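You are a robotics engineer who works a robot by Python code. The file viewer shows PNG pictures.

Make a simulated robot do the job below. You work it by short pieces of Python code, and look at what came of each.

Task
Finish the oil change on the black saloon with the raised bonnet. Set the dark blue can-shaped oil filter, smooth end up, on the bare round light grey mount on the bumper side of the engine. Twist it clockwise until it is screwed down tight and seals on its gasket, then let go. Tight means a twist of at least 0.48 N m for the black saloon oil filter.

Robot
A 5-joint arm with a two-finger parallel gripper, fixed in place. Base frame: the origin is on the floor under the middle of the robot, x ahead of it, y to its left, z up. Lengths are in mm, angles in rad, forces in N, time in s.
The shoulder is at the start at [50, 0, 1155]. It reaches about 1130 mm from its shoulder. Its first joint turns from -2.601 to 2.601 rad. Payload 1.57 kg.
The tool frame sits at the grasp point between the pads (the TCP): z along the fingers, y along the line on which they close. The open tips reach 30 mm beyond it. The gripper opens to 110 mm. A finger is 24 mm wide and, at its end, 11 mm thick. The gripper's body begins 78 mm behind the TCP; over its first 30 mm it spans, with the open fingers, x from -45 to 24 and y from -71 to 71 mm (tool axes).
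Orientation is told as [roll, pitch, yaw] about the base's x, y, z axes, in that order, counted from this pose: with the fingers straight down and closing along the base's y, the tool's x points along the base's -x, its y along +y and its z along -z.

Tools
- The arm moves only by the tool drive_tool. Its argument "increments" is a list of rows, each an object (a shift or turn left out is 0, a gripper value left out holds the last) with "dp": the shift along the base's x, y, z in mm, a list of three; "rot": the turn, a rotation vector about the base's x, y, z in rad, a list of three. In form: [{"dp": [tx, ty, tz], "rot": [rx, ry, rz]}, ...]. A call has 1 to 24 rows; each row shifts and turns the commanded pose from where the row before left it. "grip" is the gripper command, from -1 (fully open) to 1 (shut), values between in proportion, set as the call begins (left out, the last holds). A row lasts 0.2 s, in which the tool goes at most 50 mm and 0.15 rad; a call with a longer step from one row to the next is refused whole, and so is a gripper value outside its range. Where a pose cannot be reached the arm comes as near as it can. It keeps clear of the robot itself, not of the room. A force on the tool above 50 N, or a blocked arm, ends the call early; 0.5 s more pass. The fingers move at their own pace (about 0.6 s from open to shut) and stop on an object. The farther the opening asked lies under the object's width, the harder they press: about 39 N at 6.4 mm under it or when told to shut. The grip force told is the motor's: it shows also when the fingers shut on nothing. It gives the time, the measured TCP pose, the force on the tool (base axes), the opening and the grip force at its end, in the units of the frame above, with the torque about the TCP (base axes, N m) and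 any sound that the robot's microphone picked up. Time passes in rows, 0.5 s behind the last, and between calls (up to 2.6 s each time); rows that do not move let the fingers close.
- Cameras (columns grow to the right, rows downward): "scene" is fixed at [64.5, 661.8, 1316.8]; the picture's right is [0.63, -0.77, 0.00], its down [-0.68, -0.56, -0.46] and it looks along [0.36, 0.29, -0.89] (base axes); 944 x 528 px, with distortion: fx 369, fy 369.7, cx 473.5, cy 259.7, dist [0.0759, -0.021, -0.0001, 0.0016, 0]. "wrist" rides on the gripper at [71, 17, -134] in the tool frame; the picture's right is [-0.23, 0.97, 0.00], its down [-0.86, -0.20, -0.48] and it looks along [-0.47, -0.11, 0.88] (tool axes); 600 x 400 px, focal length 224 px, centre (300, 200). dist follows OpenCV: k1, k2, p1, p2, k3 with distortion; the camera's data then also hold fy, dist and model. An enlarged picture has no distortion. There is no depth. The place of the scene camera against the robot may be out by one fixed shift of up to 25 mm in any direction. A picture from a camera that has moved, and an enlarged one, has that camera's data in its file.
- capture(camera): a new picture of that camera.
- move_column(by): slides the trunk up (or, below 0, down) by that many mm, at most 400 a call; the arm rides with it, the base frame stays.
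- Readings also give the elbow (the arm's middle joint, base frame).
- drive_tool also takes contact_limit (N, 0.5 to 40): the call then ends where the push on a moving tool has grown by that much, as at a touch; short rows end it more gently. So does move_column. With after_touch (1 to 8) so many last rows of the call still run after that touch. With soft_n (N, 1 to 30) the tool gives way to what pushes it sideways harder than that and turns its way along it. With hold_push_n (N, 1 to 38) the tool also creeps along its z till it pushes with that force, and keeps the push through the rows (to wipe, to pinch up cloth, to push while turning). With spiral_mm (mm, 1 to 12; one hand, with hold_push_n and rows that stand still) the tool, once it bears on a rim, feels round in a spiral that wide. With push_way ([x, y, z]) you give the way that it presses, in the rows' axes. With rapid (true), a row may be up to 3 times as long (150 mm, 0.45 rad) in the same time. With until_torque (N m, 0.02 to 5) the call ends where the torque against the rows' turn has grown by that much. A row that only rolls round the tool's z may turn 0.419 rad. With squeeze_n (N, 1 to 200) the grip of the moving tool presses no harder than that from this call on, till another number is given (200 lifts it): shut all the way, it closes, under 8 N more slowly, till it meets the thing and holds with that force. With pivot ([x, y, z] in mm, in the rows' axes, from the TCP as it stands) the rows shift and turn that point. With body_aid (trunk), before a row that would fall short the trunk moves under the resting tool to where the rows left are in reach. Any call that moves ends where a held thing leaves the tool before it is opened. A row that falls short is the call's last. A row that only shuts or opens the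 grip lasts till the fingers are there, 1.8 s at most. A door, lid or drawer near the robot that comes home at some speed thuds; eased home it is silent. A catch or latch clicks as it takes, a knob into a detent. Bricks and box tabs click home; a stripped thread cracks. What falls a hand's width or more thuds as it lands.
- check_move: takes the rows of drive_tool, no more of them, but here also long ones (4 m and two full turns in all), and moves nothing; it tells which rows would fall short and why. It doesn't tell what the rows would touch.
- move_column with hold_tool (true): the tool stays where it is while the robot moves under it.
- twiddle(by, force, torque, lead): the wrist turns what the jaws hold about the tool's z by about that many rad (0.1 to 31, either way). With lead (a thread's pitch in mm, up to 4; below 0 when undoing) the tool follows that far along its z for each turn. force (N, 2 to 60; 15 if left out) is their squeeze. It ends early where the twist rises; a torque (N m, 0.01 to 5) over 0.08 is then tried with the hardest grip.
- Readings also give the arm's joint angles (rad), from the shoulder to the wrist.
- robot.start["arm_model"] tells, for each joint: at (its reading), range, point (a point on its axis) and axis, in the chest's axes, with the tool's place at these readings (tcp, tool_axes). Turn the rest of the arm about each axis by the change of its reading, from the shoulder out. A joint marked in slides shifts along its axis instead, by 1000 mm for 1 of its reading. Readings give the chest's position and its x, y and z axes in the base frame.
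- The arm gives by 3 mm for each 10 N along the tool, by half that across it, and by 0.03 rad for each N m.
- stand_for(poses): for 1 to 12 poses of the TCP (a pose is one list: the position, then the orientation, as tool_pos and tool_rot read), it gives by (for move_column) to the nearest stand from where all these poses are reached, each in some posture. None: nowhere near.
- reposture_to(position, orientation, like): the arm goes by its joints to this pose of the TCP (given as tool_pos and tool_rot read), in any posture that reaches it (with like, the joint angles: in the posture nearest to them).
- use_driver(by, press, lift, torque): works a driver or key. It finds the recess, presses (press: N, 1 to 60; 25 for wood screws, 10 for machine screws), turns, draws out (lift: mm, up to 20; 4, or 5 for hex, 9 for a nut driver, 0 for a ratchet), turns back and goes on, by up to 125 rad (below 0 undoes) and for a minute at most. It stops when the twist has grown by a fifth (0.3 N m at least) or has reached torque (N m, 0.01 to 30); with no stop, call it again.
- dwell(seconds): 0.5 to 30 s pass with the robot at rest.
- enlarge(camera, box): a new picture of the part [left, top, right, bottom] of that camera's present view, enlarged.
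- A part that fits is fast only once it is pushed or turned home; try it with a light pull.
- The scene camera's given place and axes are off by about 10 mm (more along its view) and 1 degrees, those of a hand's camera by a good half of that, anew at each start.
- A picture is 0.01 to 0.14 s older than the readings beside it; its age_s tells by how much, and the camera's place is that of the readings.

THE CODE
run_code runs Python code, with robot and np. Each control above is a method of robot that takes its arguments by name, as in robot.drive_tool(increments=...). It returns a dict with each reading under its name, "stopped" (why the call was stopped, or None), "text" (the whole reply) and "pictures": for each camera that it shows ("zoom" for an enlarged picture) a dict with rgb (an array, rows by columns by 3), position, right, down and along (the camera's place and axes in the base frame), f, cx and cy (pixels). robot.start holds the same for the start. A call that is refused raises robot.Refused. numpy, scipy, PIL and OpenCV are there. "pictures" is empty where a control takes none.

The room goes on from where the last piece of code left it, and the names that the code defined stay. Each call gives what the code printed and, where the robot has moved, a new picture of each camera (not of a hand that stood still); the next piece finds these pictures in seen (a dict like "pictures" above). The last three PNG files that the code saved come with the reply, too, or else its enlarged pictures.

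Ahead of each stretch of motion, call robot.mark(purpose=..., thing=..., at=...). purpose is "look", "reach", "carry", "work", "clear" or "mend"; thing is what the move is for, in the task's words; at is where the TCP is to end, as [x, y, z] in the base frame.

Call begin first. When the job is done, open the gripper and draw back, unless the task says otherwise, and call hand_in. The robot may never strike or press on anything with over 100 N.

Request:
begin()

```text
The code runs in /workdir/runs/start0.
clock: 0.0
tool_pos: [286.8, 596.7, 916.8]
tool_rot: [0.0, 0.001, 0.0]
force: [0.0, 0.2, -0.6]
wrist_torque: [0.01, -0.02, 0.02]
finger_gap: 109.9
finger_force: 0.0
joint angles: [-1.192, 0.0, 0.0, 0.122, 0.0, -1.571, 1.192]
elbow: [247.3, 506.4, 1154.8]
trunk travel left (down, up): [-650.0, 320.0]
chest position: [1.3, -0.3, 1155.7]
chest axes: [[1.0, 0.0, 0.0], [0.0, 1.0, -0.0001], [0.0, 0.0001, 1.0]]
at 0 s; pictures: scene, wrist
```

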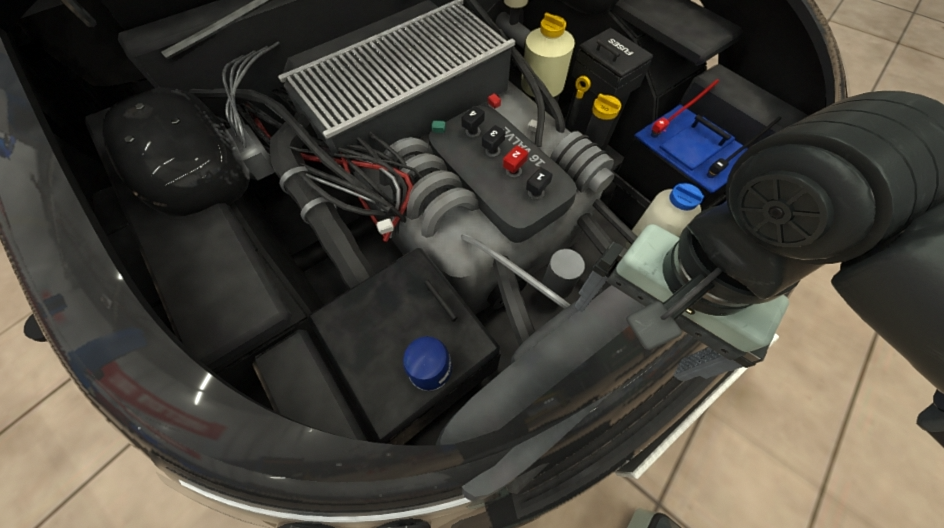

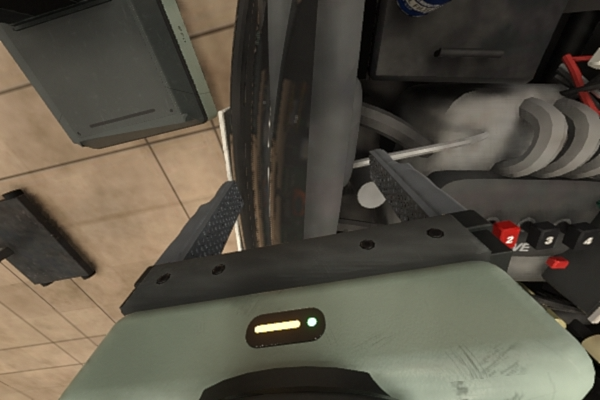

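```python
import json
s=robot.start
for k,v in s.items():
    if k!='pictures': print(k, v)
for c,p in s['pictures'].items():
    print(c,{k:v for k,v in p.items() if k!='rgb'})
from PIL import Image
z1=robot.enlarge(camera='scene',box=[370,310,490,410])
z2=robot.enlarge(camera='scene',box=[490,210,650,330])
z3=robot.enlarge(camera='wrist',box=[320,130,440,230])
for z in (z1,z2,z3):
    print({k:v for k,v in z['pictures']['zoom'].items() if k!='rgb'}, z['pictures']['zoom']['rgb'].shape)
```

```text
stopped None
text clock: 0.0
tool_pos: [286.8, 596.7, 916.8]
tool_rot: [0.0, 0.001, 0.0]
force: [0.0, 0.2, -0.6]
wrist_torque: [0.01, -0.02, 0.02]
finger_gap: 109.9
finger_force: 0.0
joint angles: [-1.192, 0.0, 0.0, 0.122, 0.0, -1.571, 1.192]
elbow: [247.3, 506.4, 1154.8]
trunk travel left (down, up): [-650.0, 320.0]
chest position: [1.3, -0.3, 1155.7]
chest axes: [[1.0, 0.0, 0.0], [0.0, 1.0, -0.0001], [0.0, 0.0001, 1.0]]
clock 0.0
tool_pos [286.8, 596.7, 916.8]
tool_rot [0.0, 0.001, 0.0]
force [0.0, 0.2, -0.6]
wrist_torque [0.01, -0.02, 0.02]
finger_gap 109.9
finger_force 0.0
joint angles [-1.192, 0.0, 0.0, 0.122, 0.0, -1.571, 1.192]
elbow [247.3, 506.4, 1154.8]
trunk travel left (down, up) [-650.0, 320.0]
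chest position [1.3, -0.3, 1155.7]
chest axes [[1.0, 0.0, 0.0], [0.0, 1.0, -0.0001], [0.0, 0.0001, 1.0]]
arm_model {'at': [-1.19241, 0.00017, 0.0, 0.122, 0.0, -1.57062, 1.19241], 'range': [[-2.56563, 2.56563], [0.0, 0.0], [0.0, 0.0], [0.0, 0.38397], [-2.86234, 2.86234], [-2.00713, 2.00713], [-3.00197, 3.00197]], 'point': [[50.0, -0.1, -109.8], [50.0, -0.1, 0.2], [197.8, 371.6, 0.2], [250.2, 503.6, 0.2], [250.2, 503.6, 0.2], [287.2, 596.5, 0.2], [287.2, 596.5, -64.8]], 'axis': [[0.0, 0.0001, -1.0], [0.0, 0.0, 0.0], [0.0, 0.0, 0.0], [0.3694, 0.9293, 0.0001], [0.3694, 0.9293, 0.0001], [0.9293, -0.3694, -0.0001], [0.0, 0.0002, -1.0]], 'slides': [False, False, False, True, False, False, False], 'tcp': [287.2, 596.5, -237.8], 'tool_axes': [[-1.0, 0.0, 0.0], [0.0, 1.0, 0.0002], [0.0, 0.0002, -1.0]]}
scene {'position': array([  64.5,  661.8, 1316.8]), 'right': array([ 0.6337, -0.7736,  0.    ]), 'down': array([-0.6849, -0.561 , -0.4649]), 'along': array([ 0.3597,  0.2946, -0.8853]), 'f': 369.0, 'cx': 473.5, 'cy': 259.7, 'fy': 369.7, 'dist': array([ 0.0759, -0.021 , -0.0001,  0.0016,  0.    ]), 'model': 'radial', 'age_s': 0.025}
wrist {'position': array([ 216.6,  614.6, 1052. ]), 'right': array([2.262e-01, 9.740e-01, 4.000e-04]), 'down': array([ 0.8549, -0.1987,  0.4792]), 'along': array([ 0.4669, -0.1081, -0.8777]), 'f': 224.5, 'cx': 300.0, 'cy': 200.0, 'age_s': 0.031}
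{'position': array([  64.5,  661.8, 1316.8]), 'right': array([ 0.6337, -0.7736,  0.    ]), 'down': array([-0.6849, -0.561 , -0.4649]), 'along': array([ 0.3597,  0.2946, -0.8853]), 'f': 1962.0, 'cx': 701.8, 'cy': -265.4, 'age_s': 0.025} (523, 944, 3)
{'position': array([  64.5,  661.8, 1316.8]), 'right': array([ 0.6337, -0.7736,  0.    ]), 'down': array([-0.6849, -0.561 , -0.4649]), 'along': array([ 0.3597,  0.2946, -0.8853]), 'f': 1615.7, 'cx': 56.3, 'cy': 216.7, 'age_s': 0.025} (523, 944, 3)
{'position': array([ 216.6,  614.6, 1052. ]), 'right': array([2.262e-01, 9.740e-01, 4.000e-04]), 'down': array([ 0.8549, -0.1987,  0.4792]), 'along': array([ 0.4669, -0.1081, -0.8777]), 'f': 897.9, 'cx': -20.0, 'cy': 280.0, 'age_s': 0.031} (400, 600, 3)
at 0 s; pictures: 002_zoom.png, 003_zoom.png, 004_zoom.png
```

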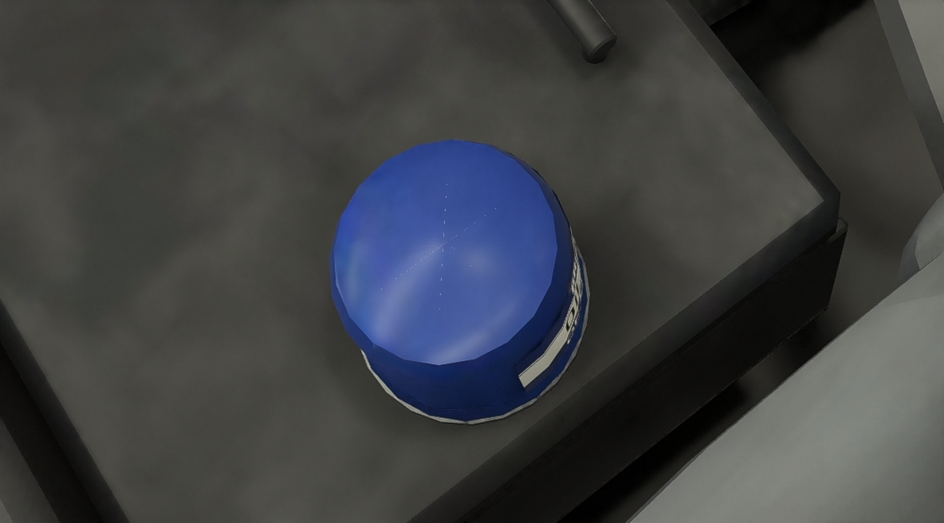

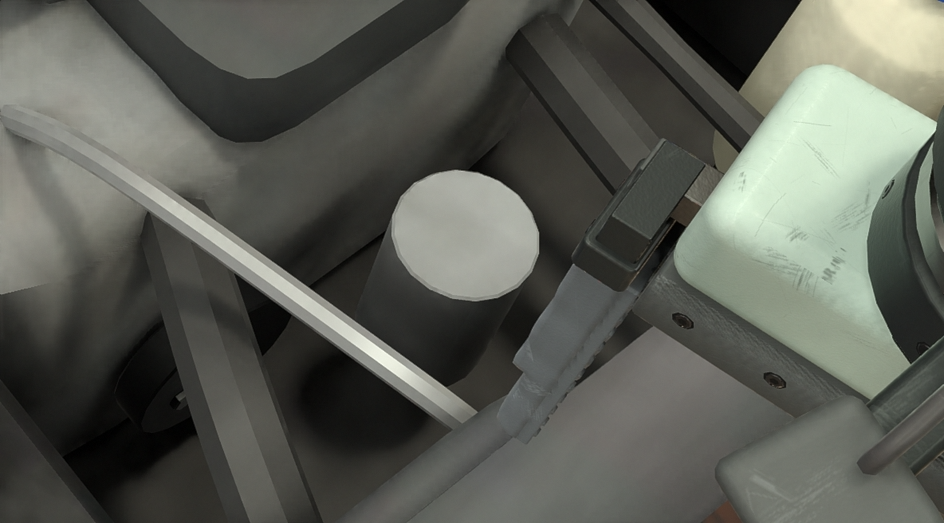

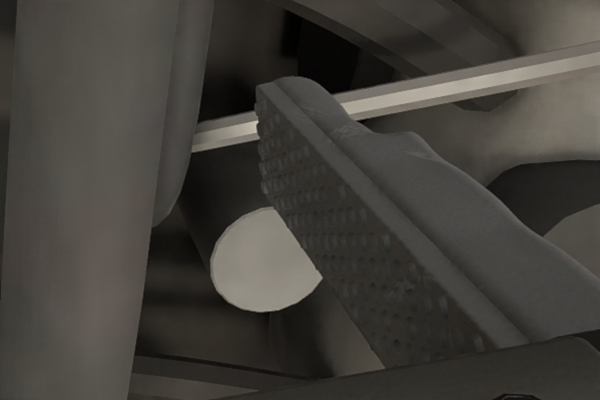

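```python
import cv2
def ray(p,u,v):
    if 'dist' in p and p.get('dist') is not None:
        K=np.array([[p['f'],0,p['cx']],[0,p.get('fy',p['f']),p['cy']],[0,0,1]])
        x,y=cv2.undistortPoints(np.array([[[u,v]]],float),K,np.array(p['dist']))[0,0]
    else:
        x=(u-p['cx'])/p['f']; y=(v-p['cy'])/p['f']
    d=np.array(p['right'])*x+np.array(p['down'])*y+np.array(p['along'])
    return np.array(p['position'],float), d/np.linalg.norm(d)
def tri(rs):
    A=np.zeros((3,3));b=np.zeros(3)
    for o,d in rs:
        M=np.eye(3)-np.outer(d,d);A+=M;b+=M@o
    X=np.linalg.solve(A,b)
    return X,[np.linalg.norm(np.cross(X-o,d)) for o,d in rs]
def atz(r,z):
    o,d=r; return o+d*(z-o[2])/d[2]
def proj(p,X):
    X=np.atleast_2d(X)-np.array(p['position'])
    x=X@np.array(p['right']);y=X@np.array(p['down']);z=X@np.array(p['along'])
    if p.get('dist') is not None:
        K=np.array([[p['f'],0,p['cx']],[0,p.get('fy',p['f']),p['cy']],[0,0,1]])
        return cv2.projectPoints(np.c_[x,y,z],np.zeros(3),np.zeros(3),K,np.array(p['dist']))[0][:,0]
    return np.c_[p['cx']+p['f']*x/z,p['cy']+p['f']*y/z]
Z1,Z2,Z3=[z['pictures']['zoom'] for z in (z1,z2,z3)]
S0=s['pictures']['scene'];W0=s['pictures']['wrist']
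print('mount',tri([ray(Z2,465,235),ray(Z3,268,259)]))
print('red2',tri([ray(S0,516,155),ray(W0,510,239)]))
print('3',tri([ray(S0,494,134),ray(W0,549,239)]))
print('4',tri([ray(S0,473,115),ray(W0,587,239)]))
print('red',tri([ray(S0,494,99),ray(W0,559,264)]))
print('rod end',tri([ray(S0,453,317),ray(W0,437,52)]))
print('rod end',tri([ray(S0,428,283),ray(W0,504,53)]))
print('box corner',tri([ray(S0,497,349),ray(W0,374,77)]))
z4=robot.enlarge(camera='wrist',box=[350,0,500,100]);Z4=z4['pictures']['zoom']
z5=robot.enlarge(camera='scene',box=[280,180,720,480]);Z5=z5['pictures']['zoom']
z6=robot.enlarge(camera='scene',box=[560,200,820,400]);Z6=z6['pictures']['zoom']
print(robot.check_move(increments=[{'dp':[0,0,-100]}])['text'])
print(robot.check_move(increments=[{'dp':[-150,100,0]}])['text'])
```

```text
mount (array([547.42786583, 748.58225673, 481.60608502]), [np.float64(2.202895259676337), np.float64(2.2028952596764477)])
red2 (array([586.83878239, 962.95036617, 691.53641994]), [np.float64(3.9509025118669454), np.float64(3.950902511866975)])
3 (array([ 606.92047165, 1041.34334904,  689.86454299]), [np.float64(3.557126074941294), np.float64(3.5571260749411695)])
4 (array([ 626.94410984, 1120.19951321,  686.80481531]), [np.float64(4.185883335791569), np.float64(4.18588333579156)])
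red (array([ 751.49181872, 1148.88857336,  638.49660944]), [np.float64(5.389840438713333), np.float64(5.389840438713265)])
rod end (array([231.72349966, 853.28184869, 588.83041439]), [np.float64(1.2093129942625571), np.float64(1.209312994262504)])
rod end (array([250.4331341 , 932.06217703, 629.09942355]), [np.float64(6.974595052685083), np.float64(6.974595052684983)])
box corner (array([244.63097333, 748.25377308, 566.78588916]), [np.float64(4.3777334283500275), np.float64(4.377733428349877)])
would fall short: row 1 (row 1: the arm can't take that pose from this posture; short by 99.0 mm and 0.0 rad; the last pose is in reach with the trunk moved by -100.0 mm; with body_aid the robot looks for a place from which the rows are in reach)
every row is in reach
at 0 s; pictures: scene, wrist, 005_zoom.png, 006_zoom.png, 007_zoom.png
```

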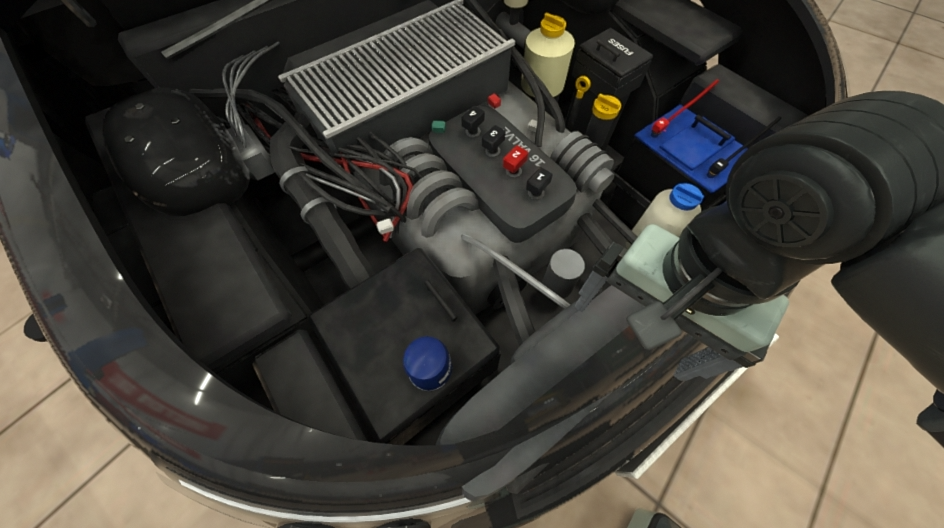

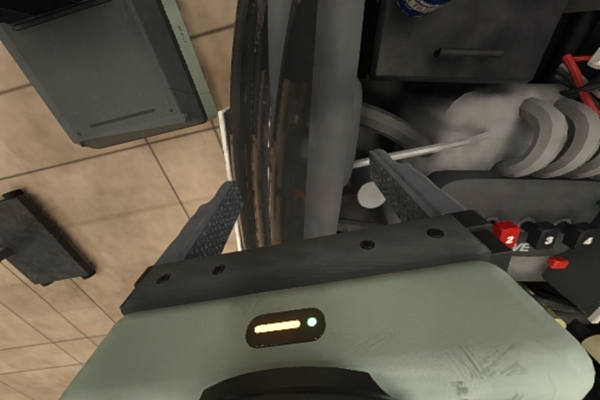

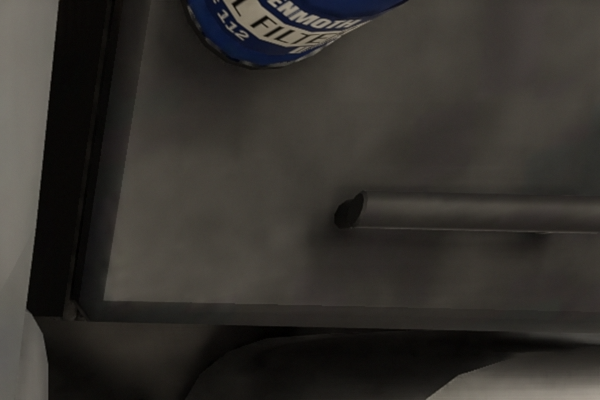

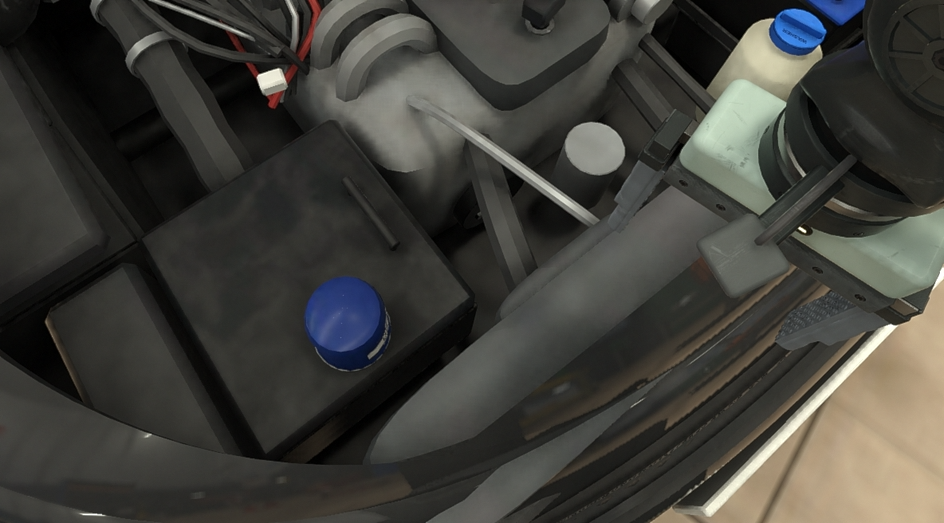

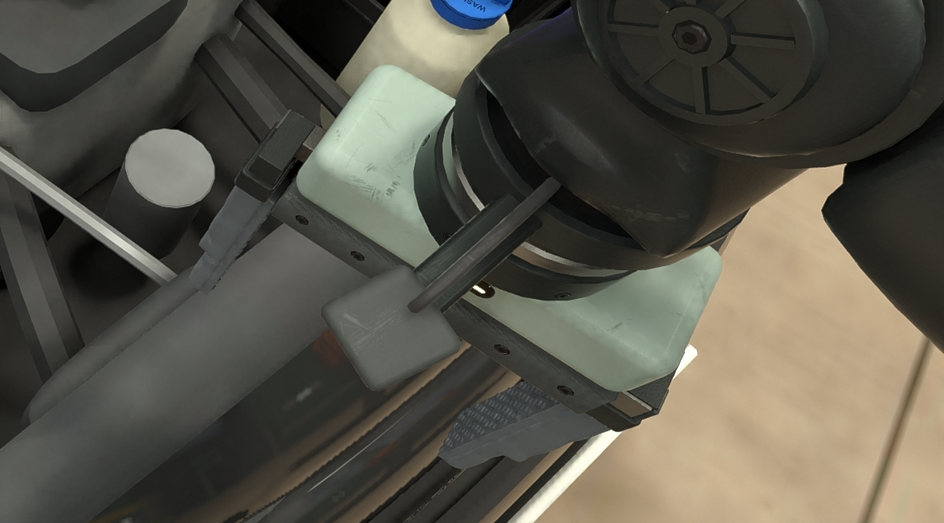

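```python
from PIL import ImageDraw
def overlay(p,pts,name,lines=None,scale=1):
    im=Image.fromarray(np.array(p['rgb']).astype(np.uint8))
    if scale!=1: im=im.resize((im.width*scale,im.height*scale),Image.LANCZOS)
    d=ImageDraw.Draw(im)
    if len(pts):
        for u,v in proj(p,np.array(pts,float))*scale:
            d.ellipse([u-2,v-2,u+2,v+2],outline=(255,0,0))
    for L in (lines or []):
        d.line([tuple(q) for q in proj(p,np.array(L,float))*scale],fill=(0,255,0))
    im.save(name)
T=np.array(s['tool_pos'])
pts=[T+[sx*12,sy*55,-30] for sx in(-1,1) for sy in (-1,1)]+[W0['position'],T+[-24,71,78],T+[-24,-71,78],T+[0,0,238]]
overlay(Z6,pts,'o1.png')
for z in (600,640,680,720):
    c=atz(ray(Z1,444,247),z); a=atz(ray(Z1,331,262),z-8); b=atz(ray(Z1,572,240),z-8)
    print(z,c,np.linalg.norm(a-b))
for z in (450,480,520,560,600):
    c=atz(ray(Z2,465,235),z); a=atz(ray(Z2,391,228),z); b=atz(ray(Z2,540,242),z)
    print(z,c,np.linalg.norm(a-b), atz(ray(Z3,268,259),z), np.linalg.norm(atz(ray(Z3,268,207),z)-atz(ray(Z3,266,312),z)))
print('corner',tri([ray(Z1,822,203),ray(Z4,104,301)]))
print('rod',tri([ray(Z1,602,45),ray(Z4,359,209)]))
for d in (-5,-20,20):
    print(robot.check_move(increments=[{'dp':[0,0,d]}])['text'])
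print(robot.stand_for(poses=[[100,790,640,0,0,0]])['text'])
print(robot.stand_for(poses=[[547,748,540,0,0,0]])['text'])
```

```text
600 [133.96753023 839.61716557 600.        ] 88.244387953273
640 [130.09099395 829.69433267 640.        ] 83.37438861810341
680 [126.21445766 819.77149977 680.        ] 78.50438928293391
720 [122.33792138 809.84866687 720.        ] 73.63438994776428
450 [563.07075555 751.8895882  450.        ] 89.14988821929423 [568.44701202 756.1330073  450.        ] 90.07594153692779
480 [545.81519179 748.77158214 480.        ] 86.06440523985405 [550.91310776 749.0798674  480.        ] 85.58710724106761
520 [522.80777344 744.61424074 520.        ] 81.95042793393357 [527.53456876 739.67568087 520.        ] 79.6019948465873
560 [499.8003551  740.45689934 560.        ] 77.83645062801327 [504.15602975 730.27149434 560.        ] 73.6168824521071
600 [476.79293675 736.29955794 600.        ] 73.72247332209301 [480.77749075 720.86730781 600.        ] 67.63177005762681
corner (array([241.88082359, 748.8249191 , 578.44234102]), [np.float64(4.3153986429287485), np.float64(4.315398642928724)])
rod (array([230.02443637, 845.66411676, 608.13803905]), [np.float64(4.224888700708552), np.float64(4.224888700708585)])
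would fall short: row 1 (row 1: the arm can't take that pose from this posture; short by 5.0 mm and 0.0 rad; no clear posture reaches the last pose from here; with body_aid the robot looks for a place from which the rows are in reach)
would fall short: row 1 (row 1: the arm can't take that pose from this posture; short by 20.0 mm and 0.0 rad; no clear posture reaches the last pose from here; with body_aid the robot looks for a place from which the rows are in reach)
would fall short: row 1 (row 1: the arm can't take that pose from this posture; short by 20.0 mm and 0.0 rad; no clear posture reaches the last pose from here; with body_aid the robot looks for a place from which the rows are in reach)
by: None
by: None
at 0 s; pictures: scene, wrist, o1.png
```

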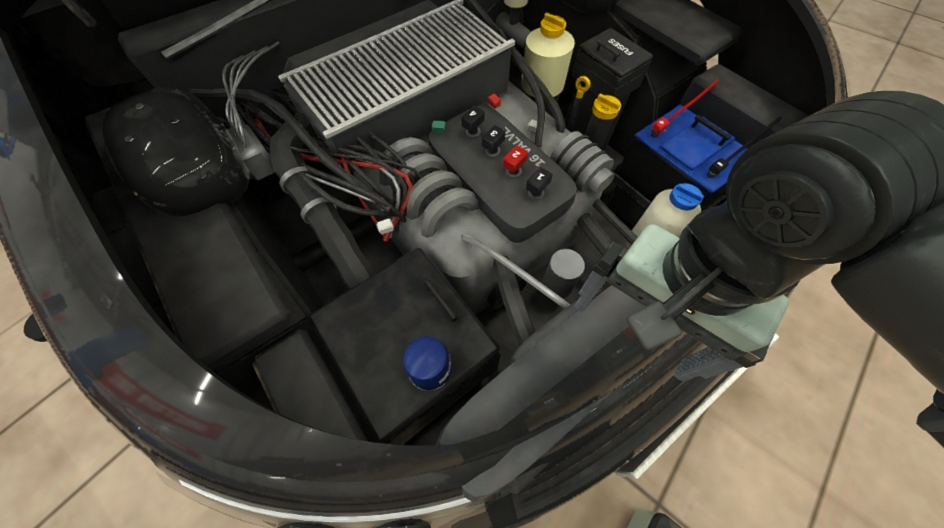

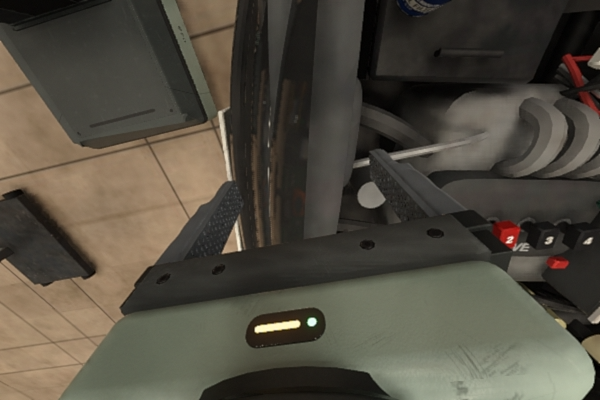

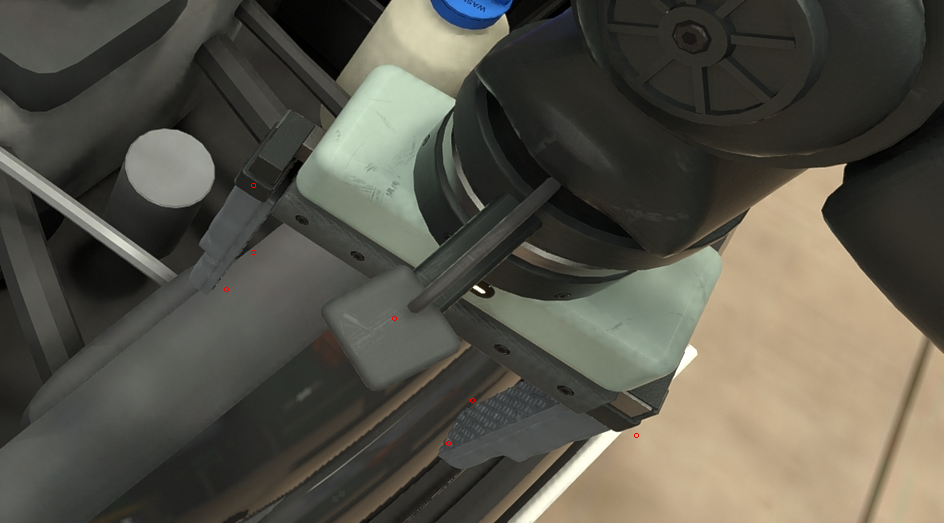

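```python
from scipy.spatial.transform import Rotation as Rot
print(atz(ray(Z1,473,310),580))
def prof(n):
    t=np.linspace(0,1,n+1); a=0.3
    tt=np.linspace(0,1,2001); v=np.minimum(1,np.minimum(tt,1-tt)/a); v=0.5-0.5*np.cos(np.pi*v)
    c=np.cumsum(v);c=(c-c[0])/(c[-1]-c[0])
    return np.diff(np.interp(t,tt,c))
def rows(dp,dyaw,n):
    return [{'dp':[float(x) for x in np.array(dp)*w],'rot':[0,0,float(dyaw*w)]} for w in prof(n)]
R=rows([125-286.8,815-596.7,0],1.571,16)
print(max(r['rot'][2] for r in R))
ck=robot.check_move(increments=R);print(ck['text'])
if 'every row' in ck['text']:
    robot.mark(purpose='reach',thing='dark blue oil filter',at=[125,815,650])
    r1=robot.drive_tool(increments=R,grip=-1);print(r1['text'])
```

```text
[125.75696546 820.67005497 580.        ]
0.14026785714285717
every row is in reach
clock: 3.5
tool_pos: [125.1, 815.4, 918.1]
tool_rot: [-0.004, 0.0, 1.568]
force: [0.4, -0.2, -0.5]
wrist_torque: [0.0, -0.01, -0.02]
finger_gap: 109.9
finger_force: 0.2
joint angles: [-1.48, 0.0, 0.0, 0.298, -0.003, -1.569, -0.091]
elbow: [113.7, 715.4, 1155.3]
joints allow a turn about the tool's z of: [2.967, -2.793]
trunk travel left (down, up): [-650.0, 320.0]
chest position: [1.2, -0.4, 1155.7]
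chest axes: [[1.0, 0.0, 0.0001], [0.0, 1.0, 0.0], [-0.0001, 0.0, 1.0]]
at 4 s; pictures: scene, wrist
```

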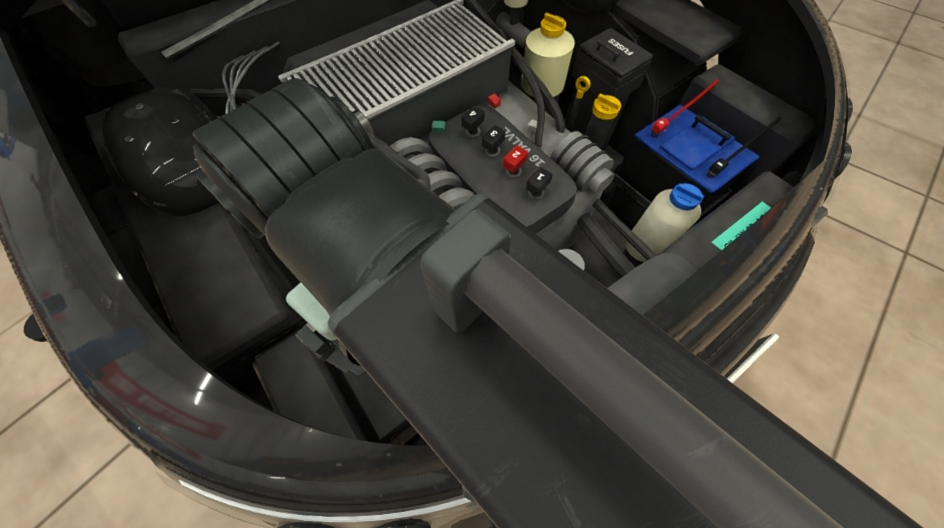

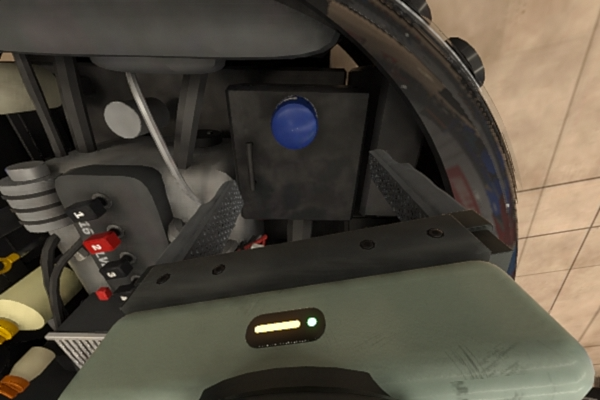

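```python
W1=seen['wrist'];S1=seen['scene']
def enl(cam,box): return robot.enlarge(camera=cam,box=box)['pictures']['zoom']
A1=enl('wrist',[245,88,345,155])
A2=enl('wrist',[75,86,175,153])
A3=enl('wrist',[0,0,300,200])
for p in (A1,A2,A3): print({k:v for k,v in p.items() if k!='rgb'})
```

```text
{'position': array([ 107.6,  744. , 1050.8]), 'right': array([-0.9734,  0.2293, -0.003 ]), 'down': array([0.1999, 0.8546, 0.4794]), 'along': array([ 0.1125,  0.466 , -0.8775]), 'f': 1340.1, 'cx': 329.9, 'cy': 668.7, 'age_s': 0.054}
{'position': array([ 107.6,  744. , 1050.8]), 'right': array([-0.9734,  0.2293, -0.003 ]), 'down': array([0.1999, 0.8546, 0.4794]), 'along': array([ 0.1125,  0.466 , -0.8775]), 'f': 1340.1, 'cx': 1344.8, 'cy': 680.6, 'age_s': 0.054}
{'position': array([ 107.6,  744. , 1050.8]), 'right': array([-0.9734,  0.2293, -0.003 ]), 'down': array([0.1999, 0.8546, 0.4794]), 'along': array([ 0.1125,  0.466 , -0.8775]), 'f': 448.9, 'cx': 600.0, 'cy': 400.0, 'age_s': 0.054}
at 4 s; pictures: 020_zoom.png, 021_zoom.png, 022_zoom.png
```

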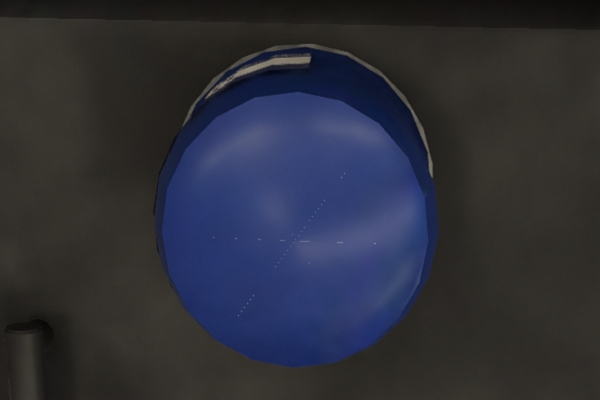

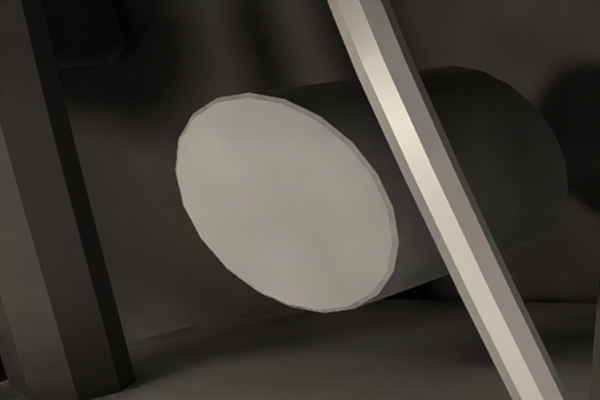

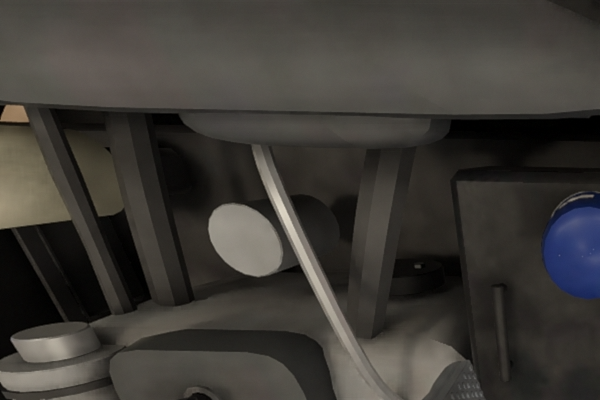

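```python
print('mount w',tri([ray(Z3,268,259),ray(A2,287,203)]))
print('mount all',tri([ray(Z2,465,235),ray(Z3,268,259),ray(A2,287,203)]))
print('mount s-w1',tri([ray(Z2,465,235),ray(A2,287,203)]))
print('corner w',tri([ray(Z4,104,301),ray(A3,457,181)]))
print('rod w',tri([ray(Z4,359,209),ray(A1,25,332)]))
for z in (640,660,680,700):
    print(z,atz(ray(A1,294,241),z),atz(ray(Z1,444,247),z),np.linalg.norm(atz(ray(A1,155,225),z-10)-atz(ray(A1,438,225),z-10)))
for z in (560,580,600,620):
    print(z,atz(ray(Z4,240,69),z),atz(ray(A1,300,44),z))
A4=enl('wrist',[40,185,190,285])
A5=enl('wrist',[210,70,390,230])
def crop(p,box,name,k=6):
    im=Image.fromarray(np.array(p['rgb']).astype(np.uint8)).crop(box)
    im.resize((im.width*k,im.height*k),Image.BICUBIC).save(name)
Image.fromarray(A4['rgb']).save('a4.png');Image.fromarray(A5['rgb']).save('a5.png')
crop(W0,(470,200,600,290),'c1.png')
```

```text
mount w (array([522.00477137, 736.38023431, 521.77996155]), [np.float64(4.5425565108612735), np.float64(4.542556510861378)])
mount all (array([521.96101407, 739.09021146, 521.72825983]), [np.float64(5.330966528085928), np.float64(3.9499869848798808), np.float64(6.328409841867639)])
mount s-w1 (array([509.47146919, 738.50831182, 536.81697177]), [np.float64(5.2467532834722945), np.float64(5.246753283472252)])
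corner w (array([238.62681733, 737.52324179, 617.53656147]), [np.float64(4.961808332121504), np.float64(4.961808332121613)])
rod w (array([228.70464266, 829.15928314, 638.73593667]), [np.float64(4.556481989711254), np.float64(4.556481989711307)])
640 [137.41157318 818.59426555 640.        ] [130.09099395 829.69433267 640.        ] 85.77397106043622
660 [135.96018208 814.96260705 660.        ] [128.15272581 824.73291622 660.        ] 81.6972614092748
680 [134.50879098 811.33094855 680.        ] [126.21445766 819.77149977 680.        ] 77.62055175811341
700 [133.05739988 807.69929005 700.        ] [124.27618952 814.81008332 700.        ] 73.54384210695198
560 [170.70514573 820.67813975 560.        ] [125.89306731 771.86520093 560.        ]
580 [172.57079021 812.3009796  580.        ] [125.14762854 770.72969967 580.        ]
600 [174.43643469 803.92381945 600.        ] [124.40218978 769.59419841 600.        ]
620 [176.30207917 795.5466593  620.        ] [123.65675101 768.45869715 620.        ]
at 4 s; pictures: a4.png, a5.png, c1.png
```

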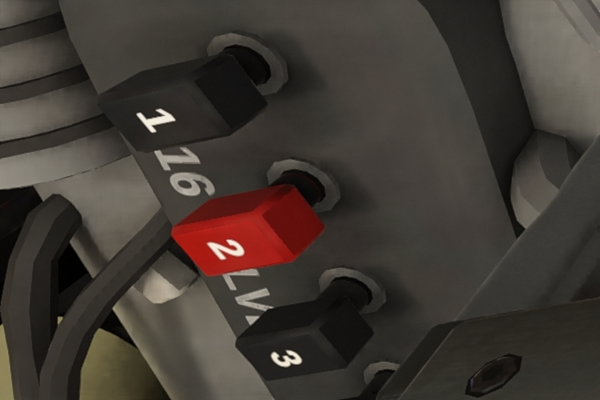

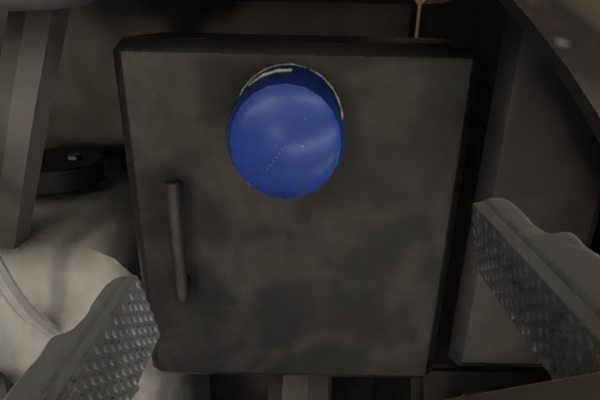

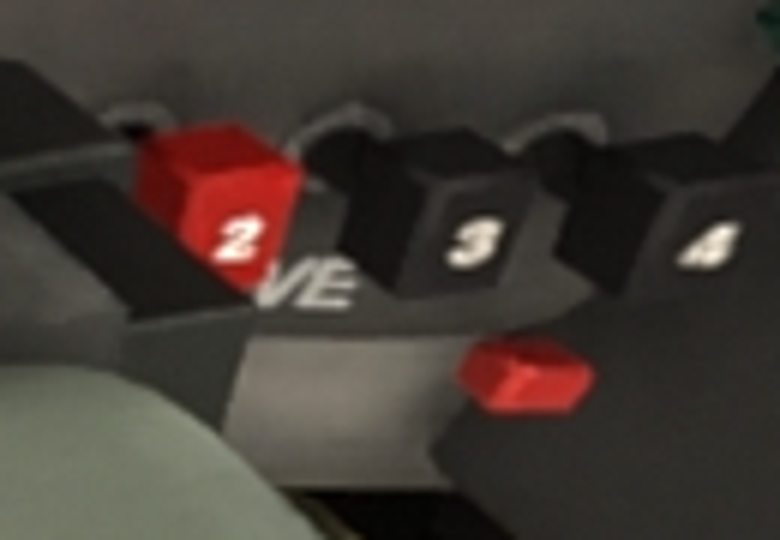

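```python
B1=enl('scene',[440,85,600,205])
B2=enl('wrist',[150,170,330,290])
B3=enl('wrist',[330,135,510,255])
```

```text
at 4 s; pictures: 025_zoom.png, 026_zoom.png, 027_zoom.png
```

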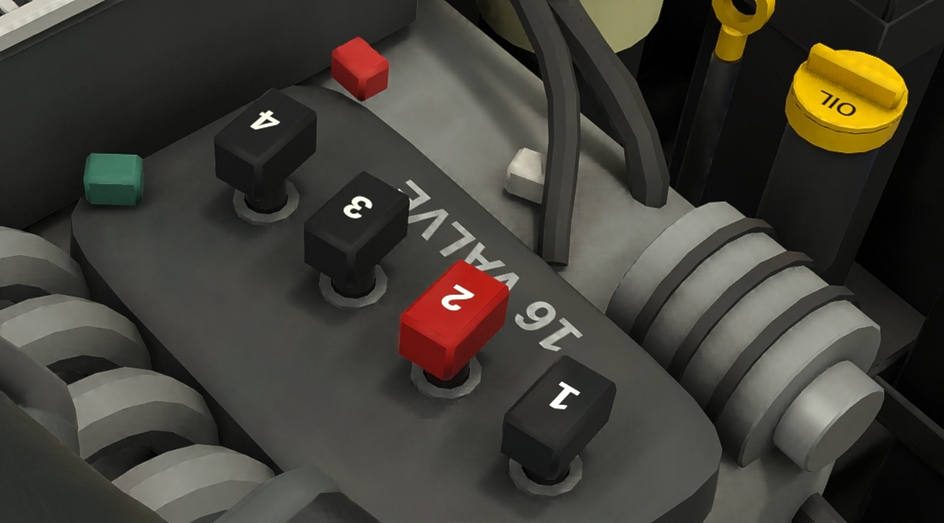

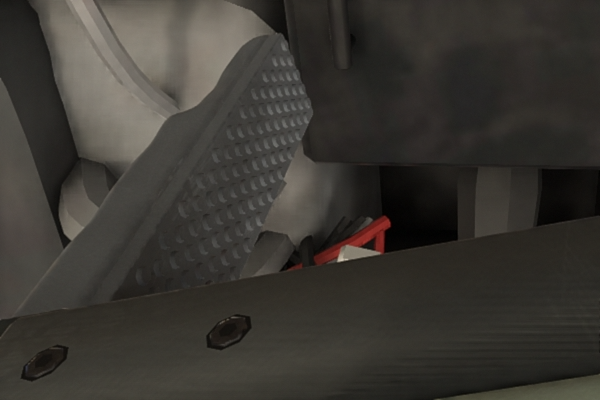

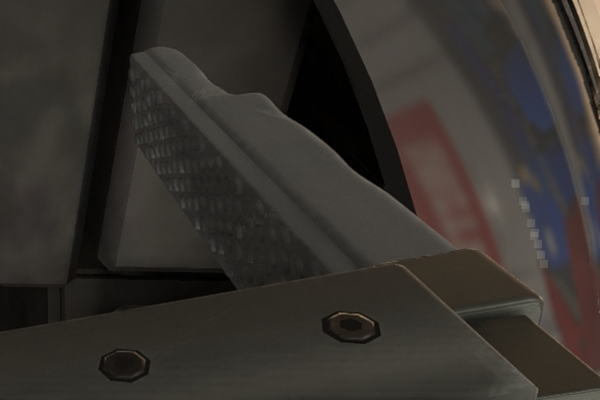

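```python
from scipy.optimize import least_squares
def toolT(r):
    Rm=Rot.from_euler('xyz',r['tool_rot']).as_matrix()@np.diag([-1,1,-1.])
    return Rm,np.array(r['tool_pos'],float)
def corr(p,d):
    M=np.c_[p['right'],p['down'],p['along']]
    q=dict(p); M2=M@Rot.from_rotvec(d[3:]).as_matrix()
    q['position']=np.array(p['position'])+M@d[:3]; q['right'],q['down'],q['along']=M2.T
    return q
def isscene(p): return abs(p['position'][2]-1316.8)<0.01
obs={ 'mount':[(Z2,465.5,235,1),(Z3,268,259,2),(A2,287,203,2)],
 'd1':[(A4,156,120,2),(B1,566,396,2)],
 'd2':[(W0,470+238/6,240,.5),(A4,226,250,2),(B1,458,297,2)],
 'd3':[(W0,470+475/6,240.5,.5),(A4,286,359,2),(B1,358,206,2)],
 'd4':[(W0,470+710/6,240.8,.7),(B1,265,120,2)],
 'corner':[(Z1,822,203,3),(Z4,104,301,2),(A5,120,51,1.5)],
 'rod':[(Z1,602,45,5),(Z4,359,209,4),(A1,25,332,5)],
 'ftop':[(Z1,444,247,2),(A1,294,241,2)]}
def tool_obs(g):
    xs,y1,y2,zs,a,zt=g
    return [([xs,-y2,zs],B2,r1,45,362,1.5),([xs,-y1,zs],B2,r1,229,332,1.5),([xs,y1,zs],B3,r1,124,365,1.5),([xs,y2,zs],B3,r1,351,327,1.5),
    ([xs,-y2,zs],Z6,s,566,390,1.5),([xs,-y1,zs],Z6,s,502,350,1.5),([xs,y1,zs],Z6,s,357,256,1.5),([xs,y2,zs],Z6,s,302,219,1.5),
    ([a,-55,zt],B2,r1,283,35,4),([-a,-55,zt],B2,r1,312,113,4),([a,55,zt],B3,r1,131,55,4),([-a,55,zt],B3,r1,133,140,4),
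    ([a,55,zt],Z6,s,207,292,4),([a,-55,zt],Z6,s,439,454,4)]
def BA():
    names=list(obs)
    x0=np.r_[np.zeros(12),[24,25,50,-85,10,30],np.concatenate([tri([ray(o[0],o[1],o[2]) for o in obs[n]])[0] for n in names])]
    def res(x):
        dw,ds,g=x[:6],x[6:12],x[12:18]
        out=[dw[:3]/5,dw[3:]/0.008,ds[:3]/15,ds[3:]/0.015,[(g[5]-30)/1,(g[0]-24)/5]]
        for i,n in enumerate(names):
            for p,u,v,sg in obs[n]:
                out.append((proj(corr(p,ds if isscene(p) else dw),x[18+3*i:21+3*i])[0]-[u,v])/sg)
        for X,p,r,u,v,sg in tool_obs(g):
            Rm,t=toolT(r)
            out.append((proj(corr(p,ds if isscene(p) else dw),Rm@np.array(X)+t)[0]-[u,v])/sg)
        return np.concatenate(out)
    f=least_squares(res,x0,x_scale='jac')
    sd=np.sqrt(np.diag(np.linalg.inv(f.jac.T@f.jac)))
    np.set_printoptions(precision=3,suppress=True,linewidth=150)
    print('cost',f.cost,len(f.fun)-len(x0));print('dw',f.x[:6],sd[:6]);print('ds',f.x[6:12],sd[6:12]);print('g',f.x[12:18])
    for i,n in enumerate(names): print(n,f.x[18+3*i:21+3*i],sd[18+3*i:21+3*i])
    print(f.fun.round(1))
    return f.x[:6],f.x[6:12]
dw,ds=BA()
```

```text
cost 8.166484257168298 42
dw [-1.766  2.659 -6.522 -0.005 -0.002 -0.009] [0.391 1.142 1.631 0.005 0.002 0.002]
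ds [10.7   -1.171 12.275  0.002  0.003  0.004] [2.509 1.937 2.247 0.004 0.004 0.003]
g [ 21.642  25.57   46.612 -83.312  11.044  30.238]
mount [530.537 737.602 521.844] [ 8.308  2.124 10.626]
d1 [553.777 867.96  716.923] [5.979 2.868 5.056]
d2 [570.407 941.365 718.423] [5.071 3.412 3.934]
d3 [ 587.6   1014.491  718.726] [5.269 4.108 3.875]
d4 [ 607.276 1090.111  716.453] [6.149 5.69  4.775]
corner [241.247 735.943 621.912] [2.069 1.596 7.006]
rod [230.497 828.116 643.089] [2.133 3.053 7.373]
ftop [137.946 810.441 693.249] [ 1.623  3.762 17.229]
[-0.4  0.5 -1.3 -0.6 -0.3 -1.1  0.7 -0.1  0.8  0.2  0.2  0.3  0.2 -0.5  0.2  0.5  0.1  0.1 -0.2  0.6 -0.1 -0.4 -0.3 -0.3  0.1  0.1  0.  -0.3 -0.1
 -0.1  0.2  0.1  0.2 -0.3  0.2 -0.1 -0.   0.3 -0.2  0.1  0.5 -1.1 -1.  -0.9 -0.   0.7 -0.3 -0.2 -0.4 -0.3 -0.3  0.2 -0.2  0.1 -0.2 -0.   0.1 -0.1
 -0.2 -0.5  0.   0.2  0.2  0.2 -0.2  0.3  0.1 -0.5  0.3 -0.2 -0.2  0.5 -0.2  0.   0.1 -0.6 -0.3  0.5  1.   0.7  0.8  0.9 -0.5 -0.2]
at 4 s; pictures: none, as the robot has not moved
```

```python
robot.mark(purpose='reach',thing='dark blue oil filter',at=[138,809,690])
r2=robot.drive_tool(increments=rows([12.5,-6,0],0,3))
r3=robot.move_column(by=-145);print(r3['text'])
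W2=robot.capture(camera='wrist')['pictures']['wrist']
C1=enl('wrist',[210,85,390,205])
C2=enl('wrist',[0,40,180,160])
C3=enl('wrist',[140,40,320,160])
```

```text
clock: 6.4
tool_pos: [138.1, 807.8, 770.3]
tool_rot: [-0.004, -0.002, 1.568]
force: [0.2, -0.7, 0.5]
wrist_torque: [-0.01, -0.02, -0.04]
finger_gap: 109.9
finger_force: 0.0
joint angles: [-1.464, 0.0, 0.0, 0.293, -0.002, -1.569, -0.105]
elbow: [126.6, 712.4, 1008.7]
trunk travel left (down, up): [-505.0, 465.0]
chest position: [0.5, 0.3, 1009.7]
chest axes: [[1.0, 0.0, 0.0001], [0.0, 1.0, -0.0002], [-0.0001, 0.0002, 1.0]]
at 6 s; pictures: scene, wrist, 031_zoom.png, 032_zoom.png, 033_zoom.png
```

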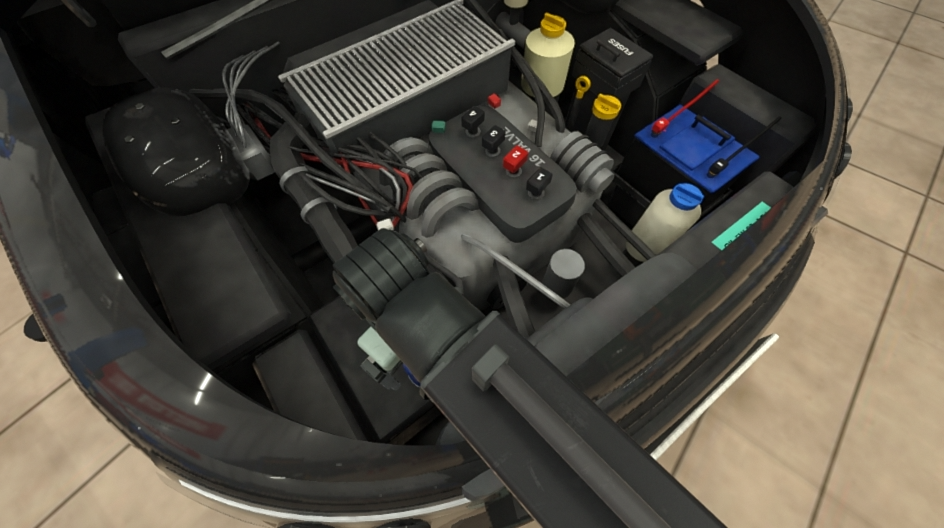

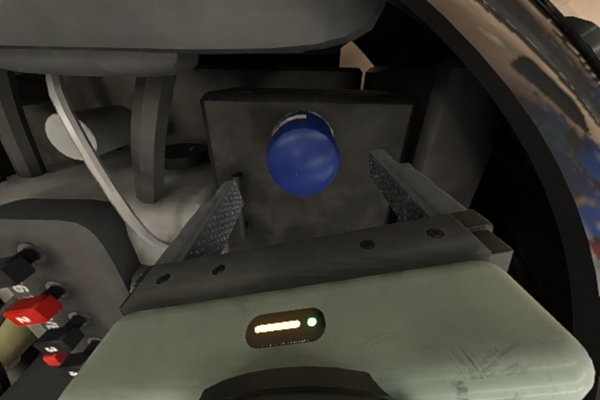

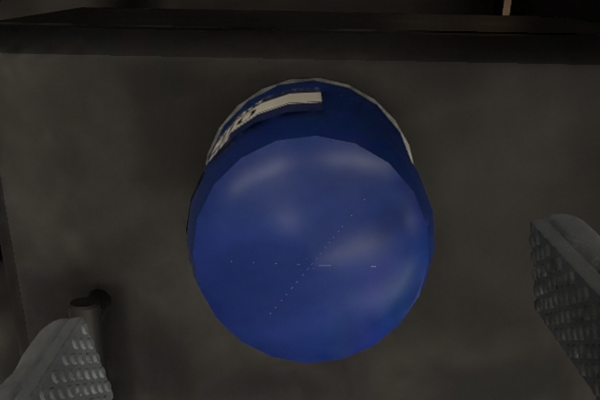

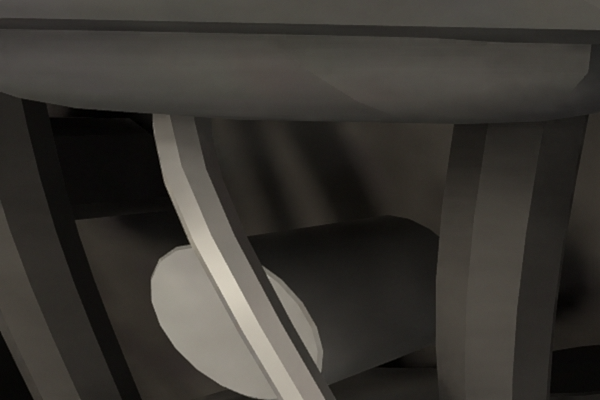

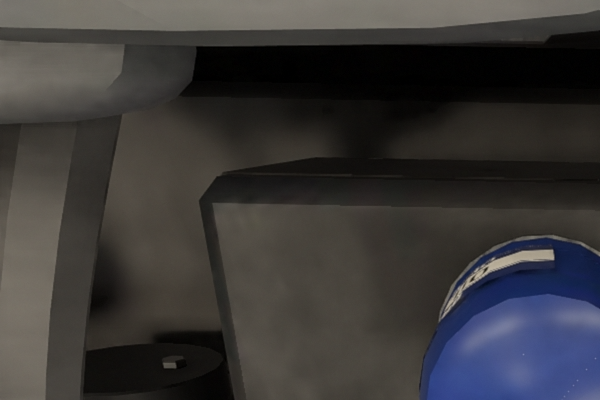

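```python
obs['ftop'].append((C1,311,265,2))
obs['corner'].append((C3,212,203,2))
obs['rod'].append((C1,85,303,4))
C4=enl('wrist',[20,100,125,170])
D1=enl('scene',[470,200,730,380])
D2=enl('scene',[530,235,610,295])
obs['mount'].append((C2,240,322,4))
dw,ds=BA()
def cr(p,u,v): return ray(corr(p,ds if isscene(p) else dw),u,v)
print('label corner',tri([cr(C1,321,93),cr(A1,310,57),cr(Z1,525,388)]))
print('bottom rim vertex',tri([cr(C1,313,78),cr(A1,304,43)]))
for z in (610,620,630): print(atz(cr(C1,313,78),z),atz(cr(C1,412,160),z),atz(cr(C1,207,160),z),atz(cr(Z4,240,69),z))
```

```text
cost 12.130103646182866 50
dw [-1.594  3.207 -6.755 -0.002 -0.004 -0.007] [0.38  0.907 1.602 0.003 0.002 0.002]
ds [11.786 -2.779 13.229 -0.     0.002  0.008] [1.983 1.648 1.846 0.003 0.003 0.002]
g [ 21.549  25.522  46.521 -83.722  11.044  30.245]
mount [524.116 735.511 530.553] [4.859 1.474 6.251]
d1 [551.814 865.791 718.514] [4.816 2.269 4.538]
d2 [568.323 938.766 719.909] [3.884 2.684 3.582]
d3 [ 585.692 1011.566  719.982] [4.049 3.25  3.588]
d4 [ 605.273 1086.369  718.021] [4.902 4.701 4.487]
corner [240.02  734.578 628.602] [1.339 0.872 4.248]
rod [229.724 826.037 647.774] [1.637 2.139 5.355]
ftop [136.206 804.826 718.748] [0.623 1.62  5.362]
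[-0.3  0.6 -1.4 -0.2 -0.5 -0.9  0.8 -0.2  0.9 -0.   0.2  0.5  0.2 -0.5  0.3  0.7  0.4  0.1 -0.4  0.6  0.6  0.2 -0.1 -0.5 -0.4 -0.3  0.1  0.3 -0.
 -0.4 -0.3 -0.   0.1  0.4  0.1 -0.2 -0.2  0.1 -0.1  0.6 -0.4  0.3  1.2 -1.2 -0.6 -1.1 -0.8  0.6  0.7 -0.2  0.1  0.  -0.4 -0.3 -0.6  0.3  0.4  0.2
 -0.6 -0.9 -0.8 -0.2  1.  -0.7  0.3  0.4 -0.2 -0.2 -0.1  0.   0.  -0.1  0.2  0.3  0.3 -0.4  0.2  0.  -0.5  0.7  0.   0.2  0.3 -0.4 -0.3  0.5  1.
  0.7  0.6  1.  -0.4 -0.3]
label corner (array([125.406, 770.345, 653.962]), [np.float64(0.8167338327045169), np.float64(0.5347934492848184), np.float64(0.4058153986895682)])
bottom rim vertex (array([126.913, 767.136, 642.223]), [np.float64(0.6855267989926711), np.float64(0.6855267989926569)])
[128.252 770.988 610.   ] [ 96.577 809.414 610.   ] [175.998 791.201 610.   ] [173.142 797.418 610.   ]
[128.037 769.866 620.   ] [ 97.406 807.025 620.   ] [174.21  789.412 620.   ] [174.092 793.318 620.   ]
[127.821 768.743 630.   ] [ 98.234 804.637 630.   ] [172.421 787.624 630.   ] [175.041 789.218 630.   ]
at 7 s; pictures: 035_zoom.png, 036_zoom.png, 037_zoom.png
```

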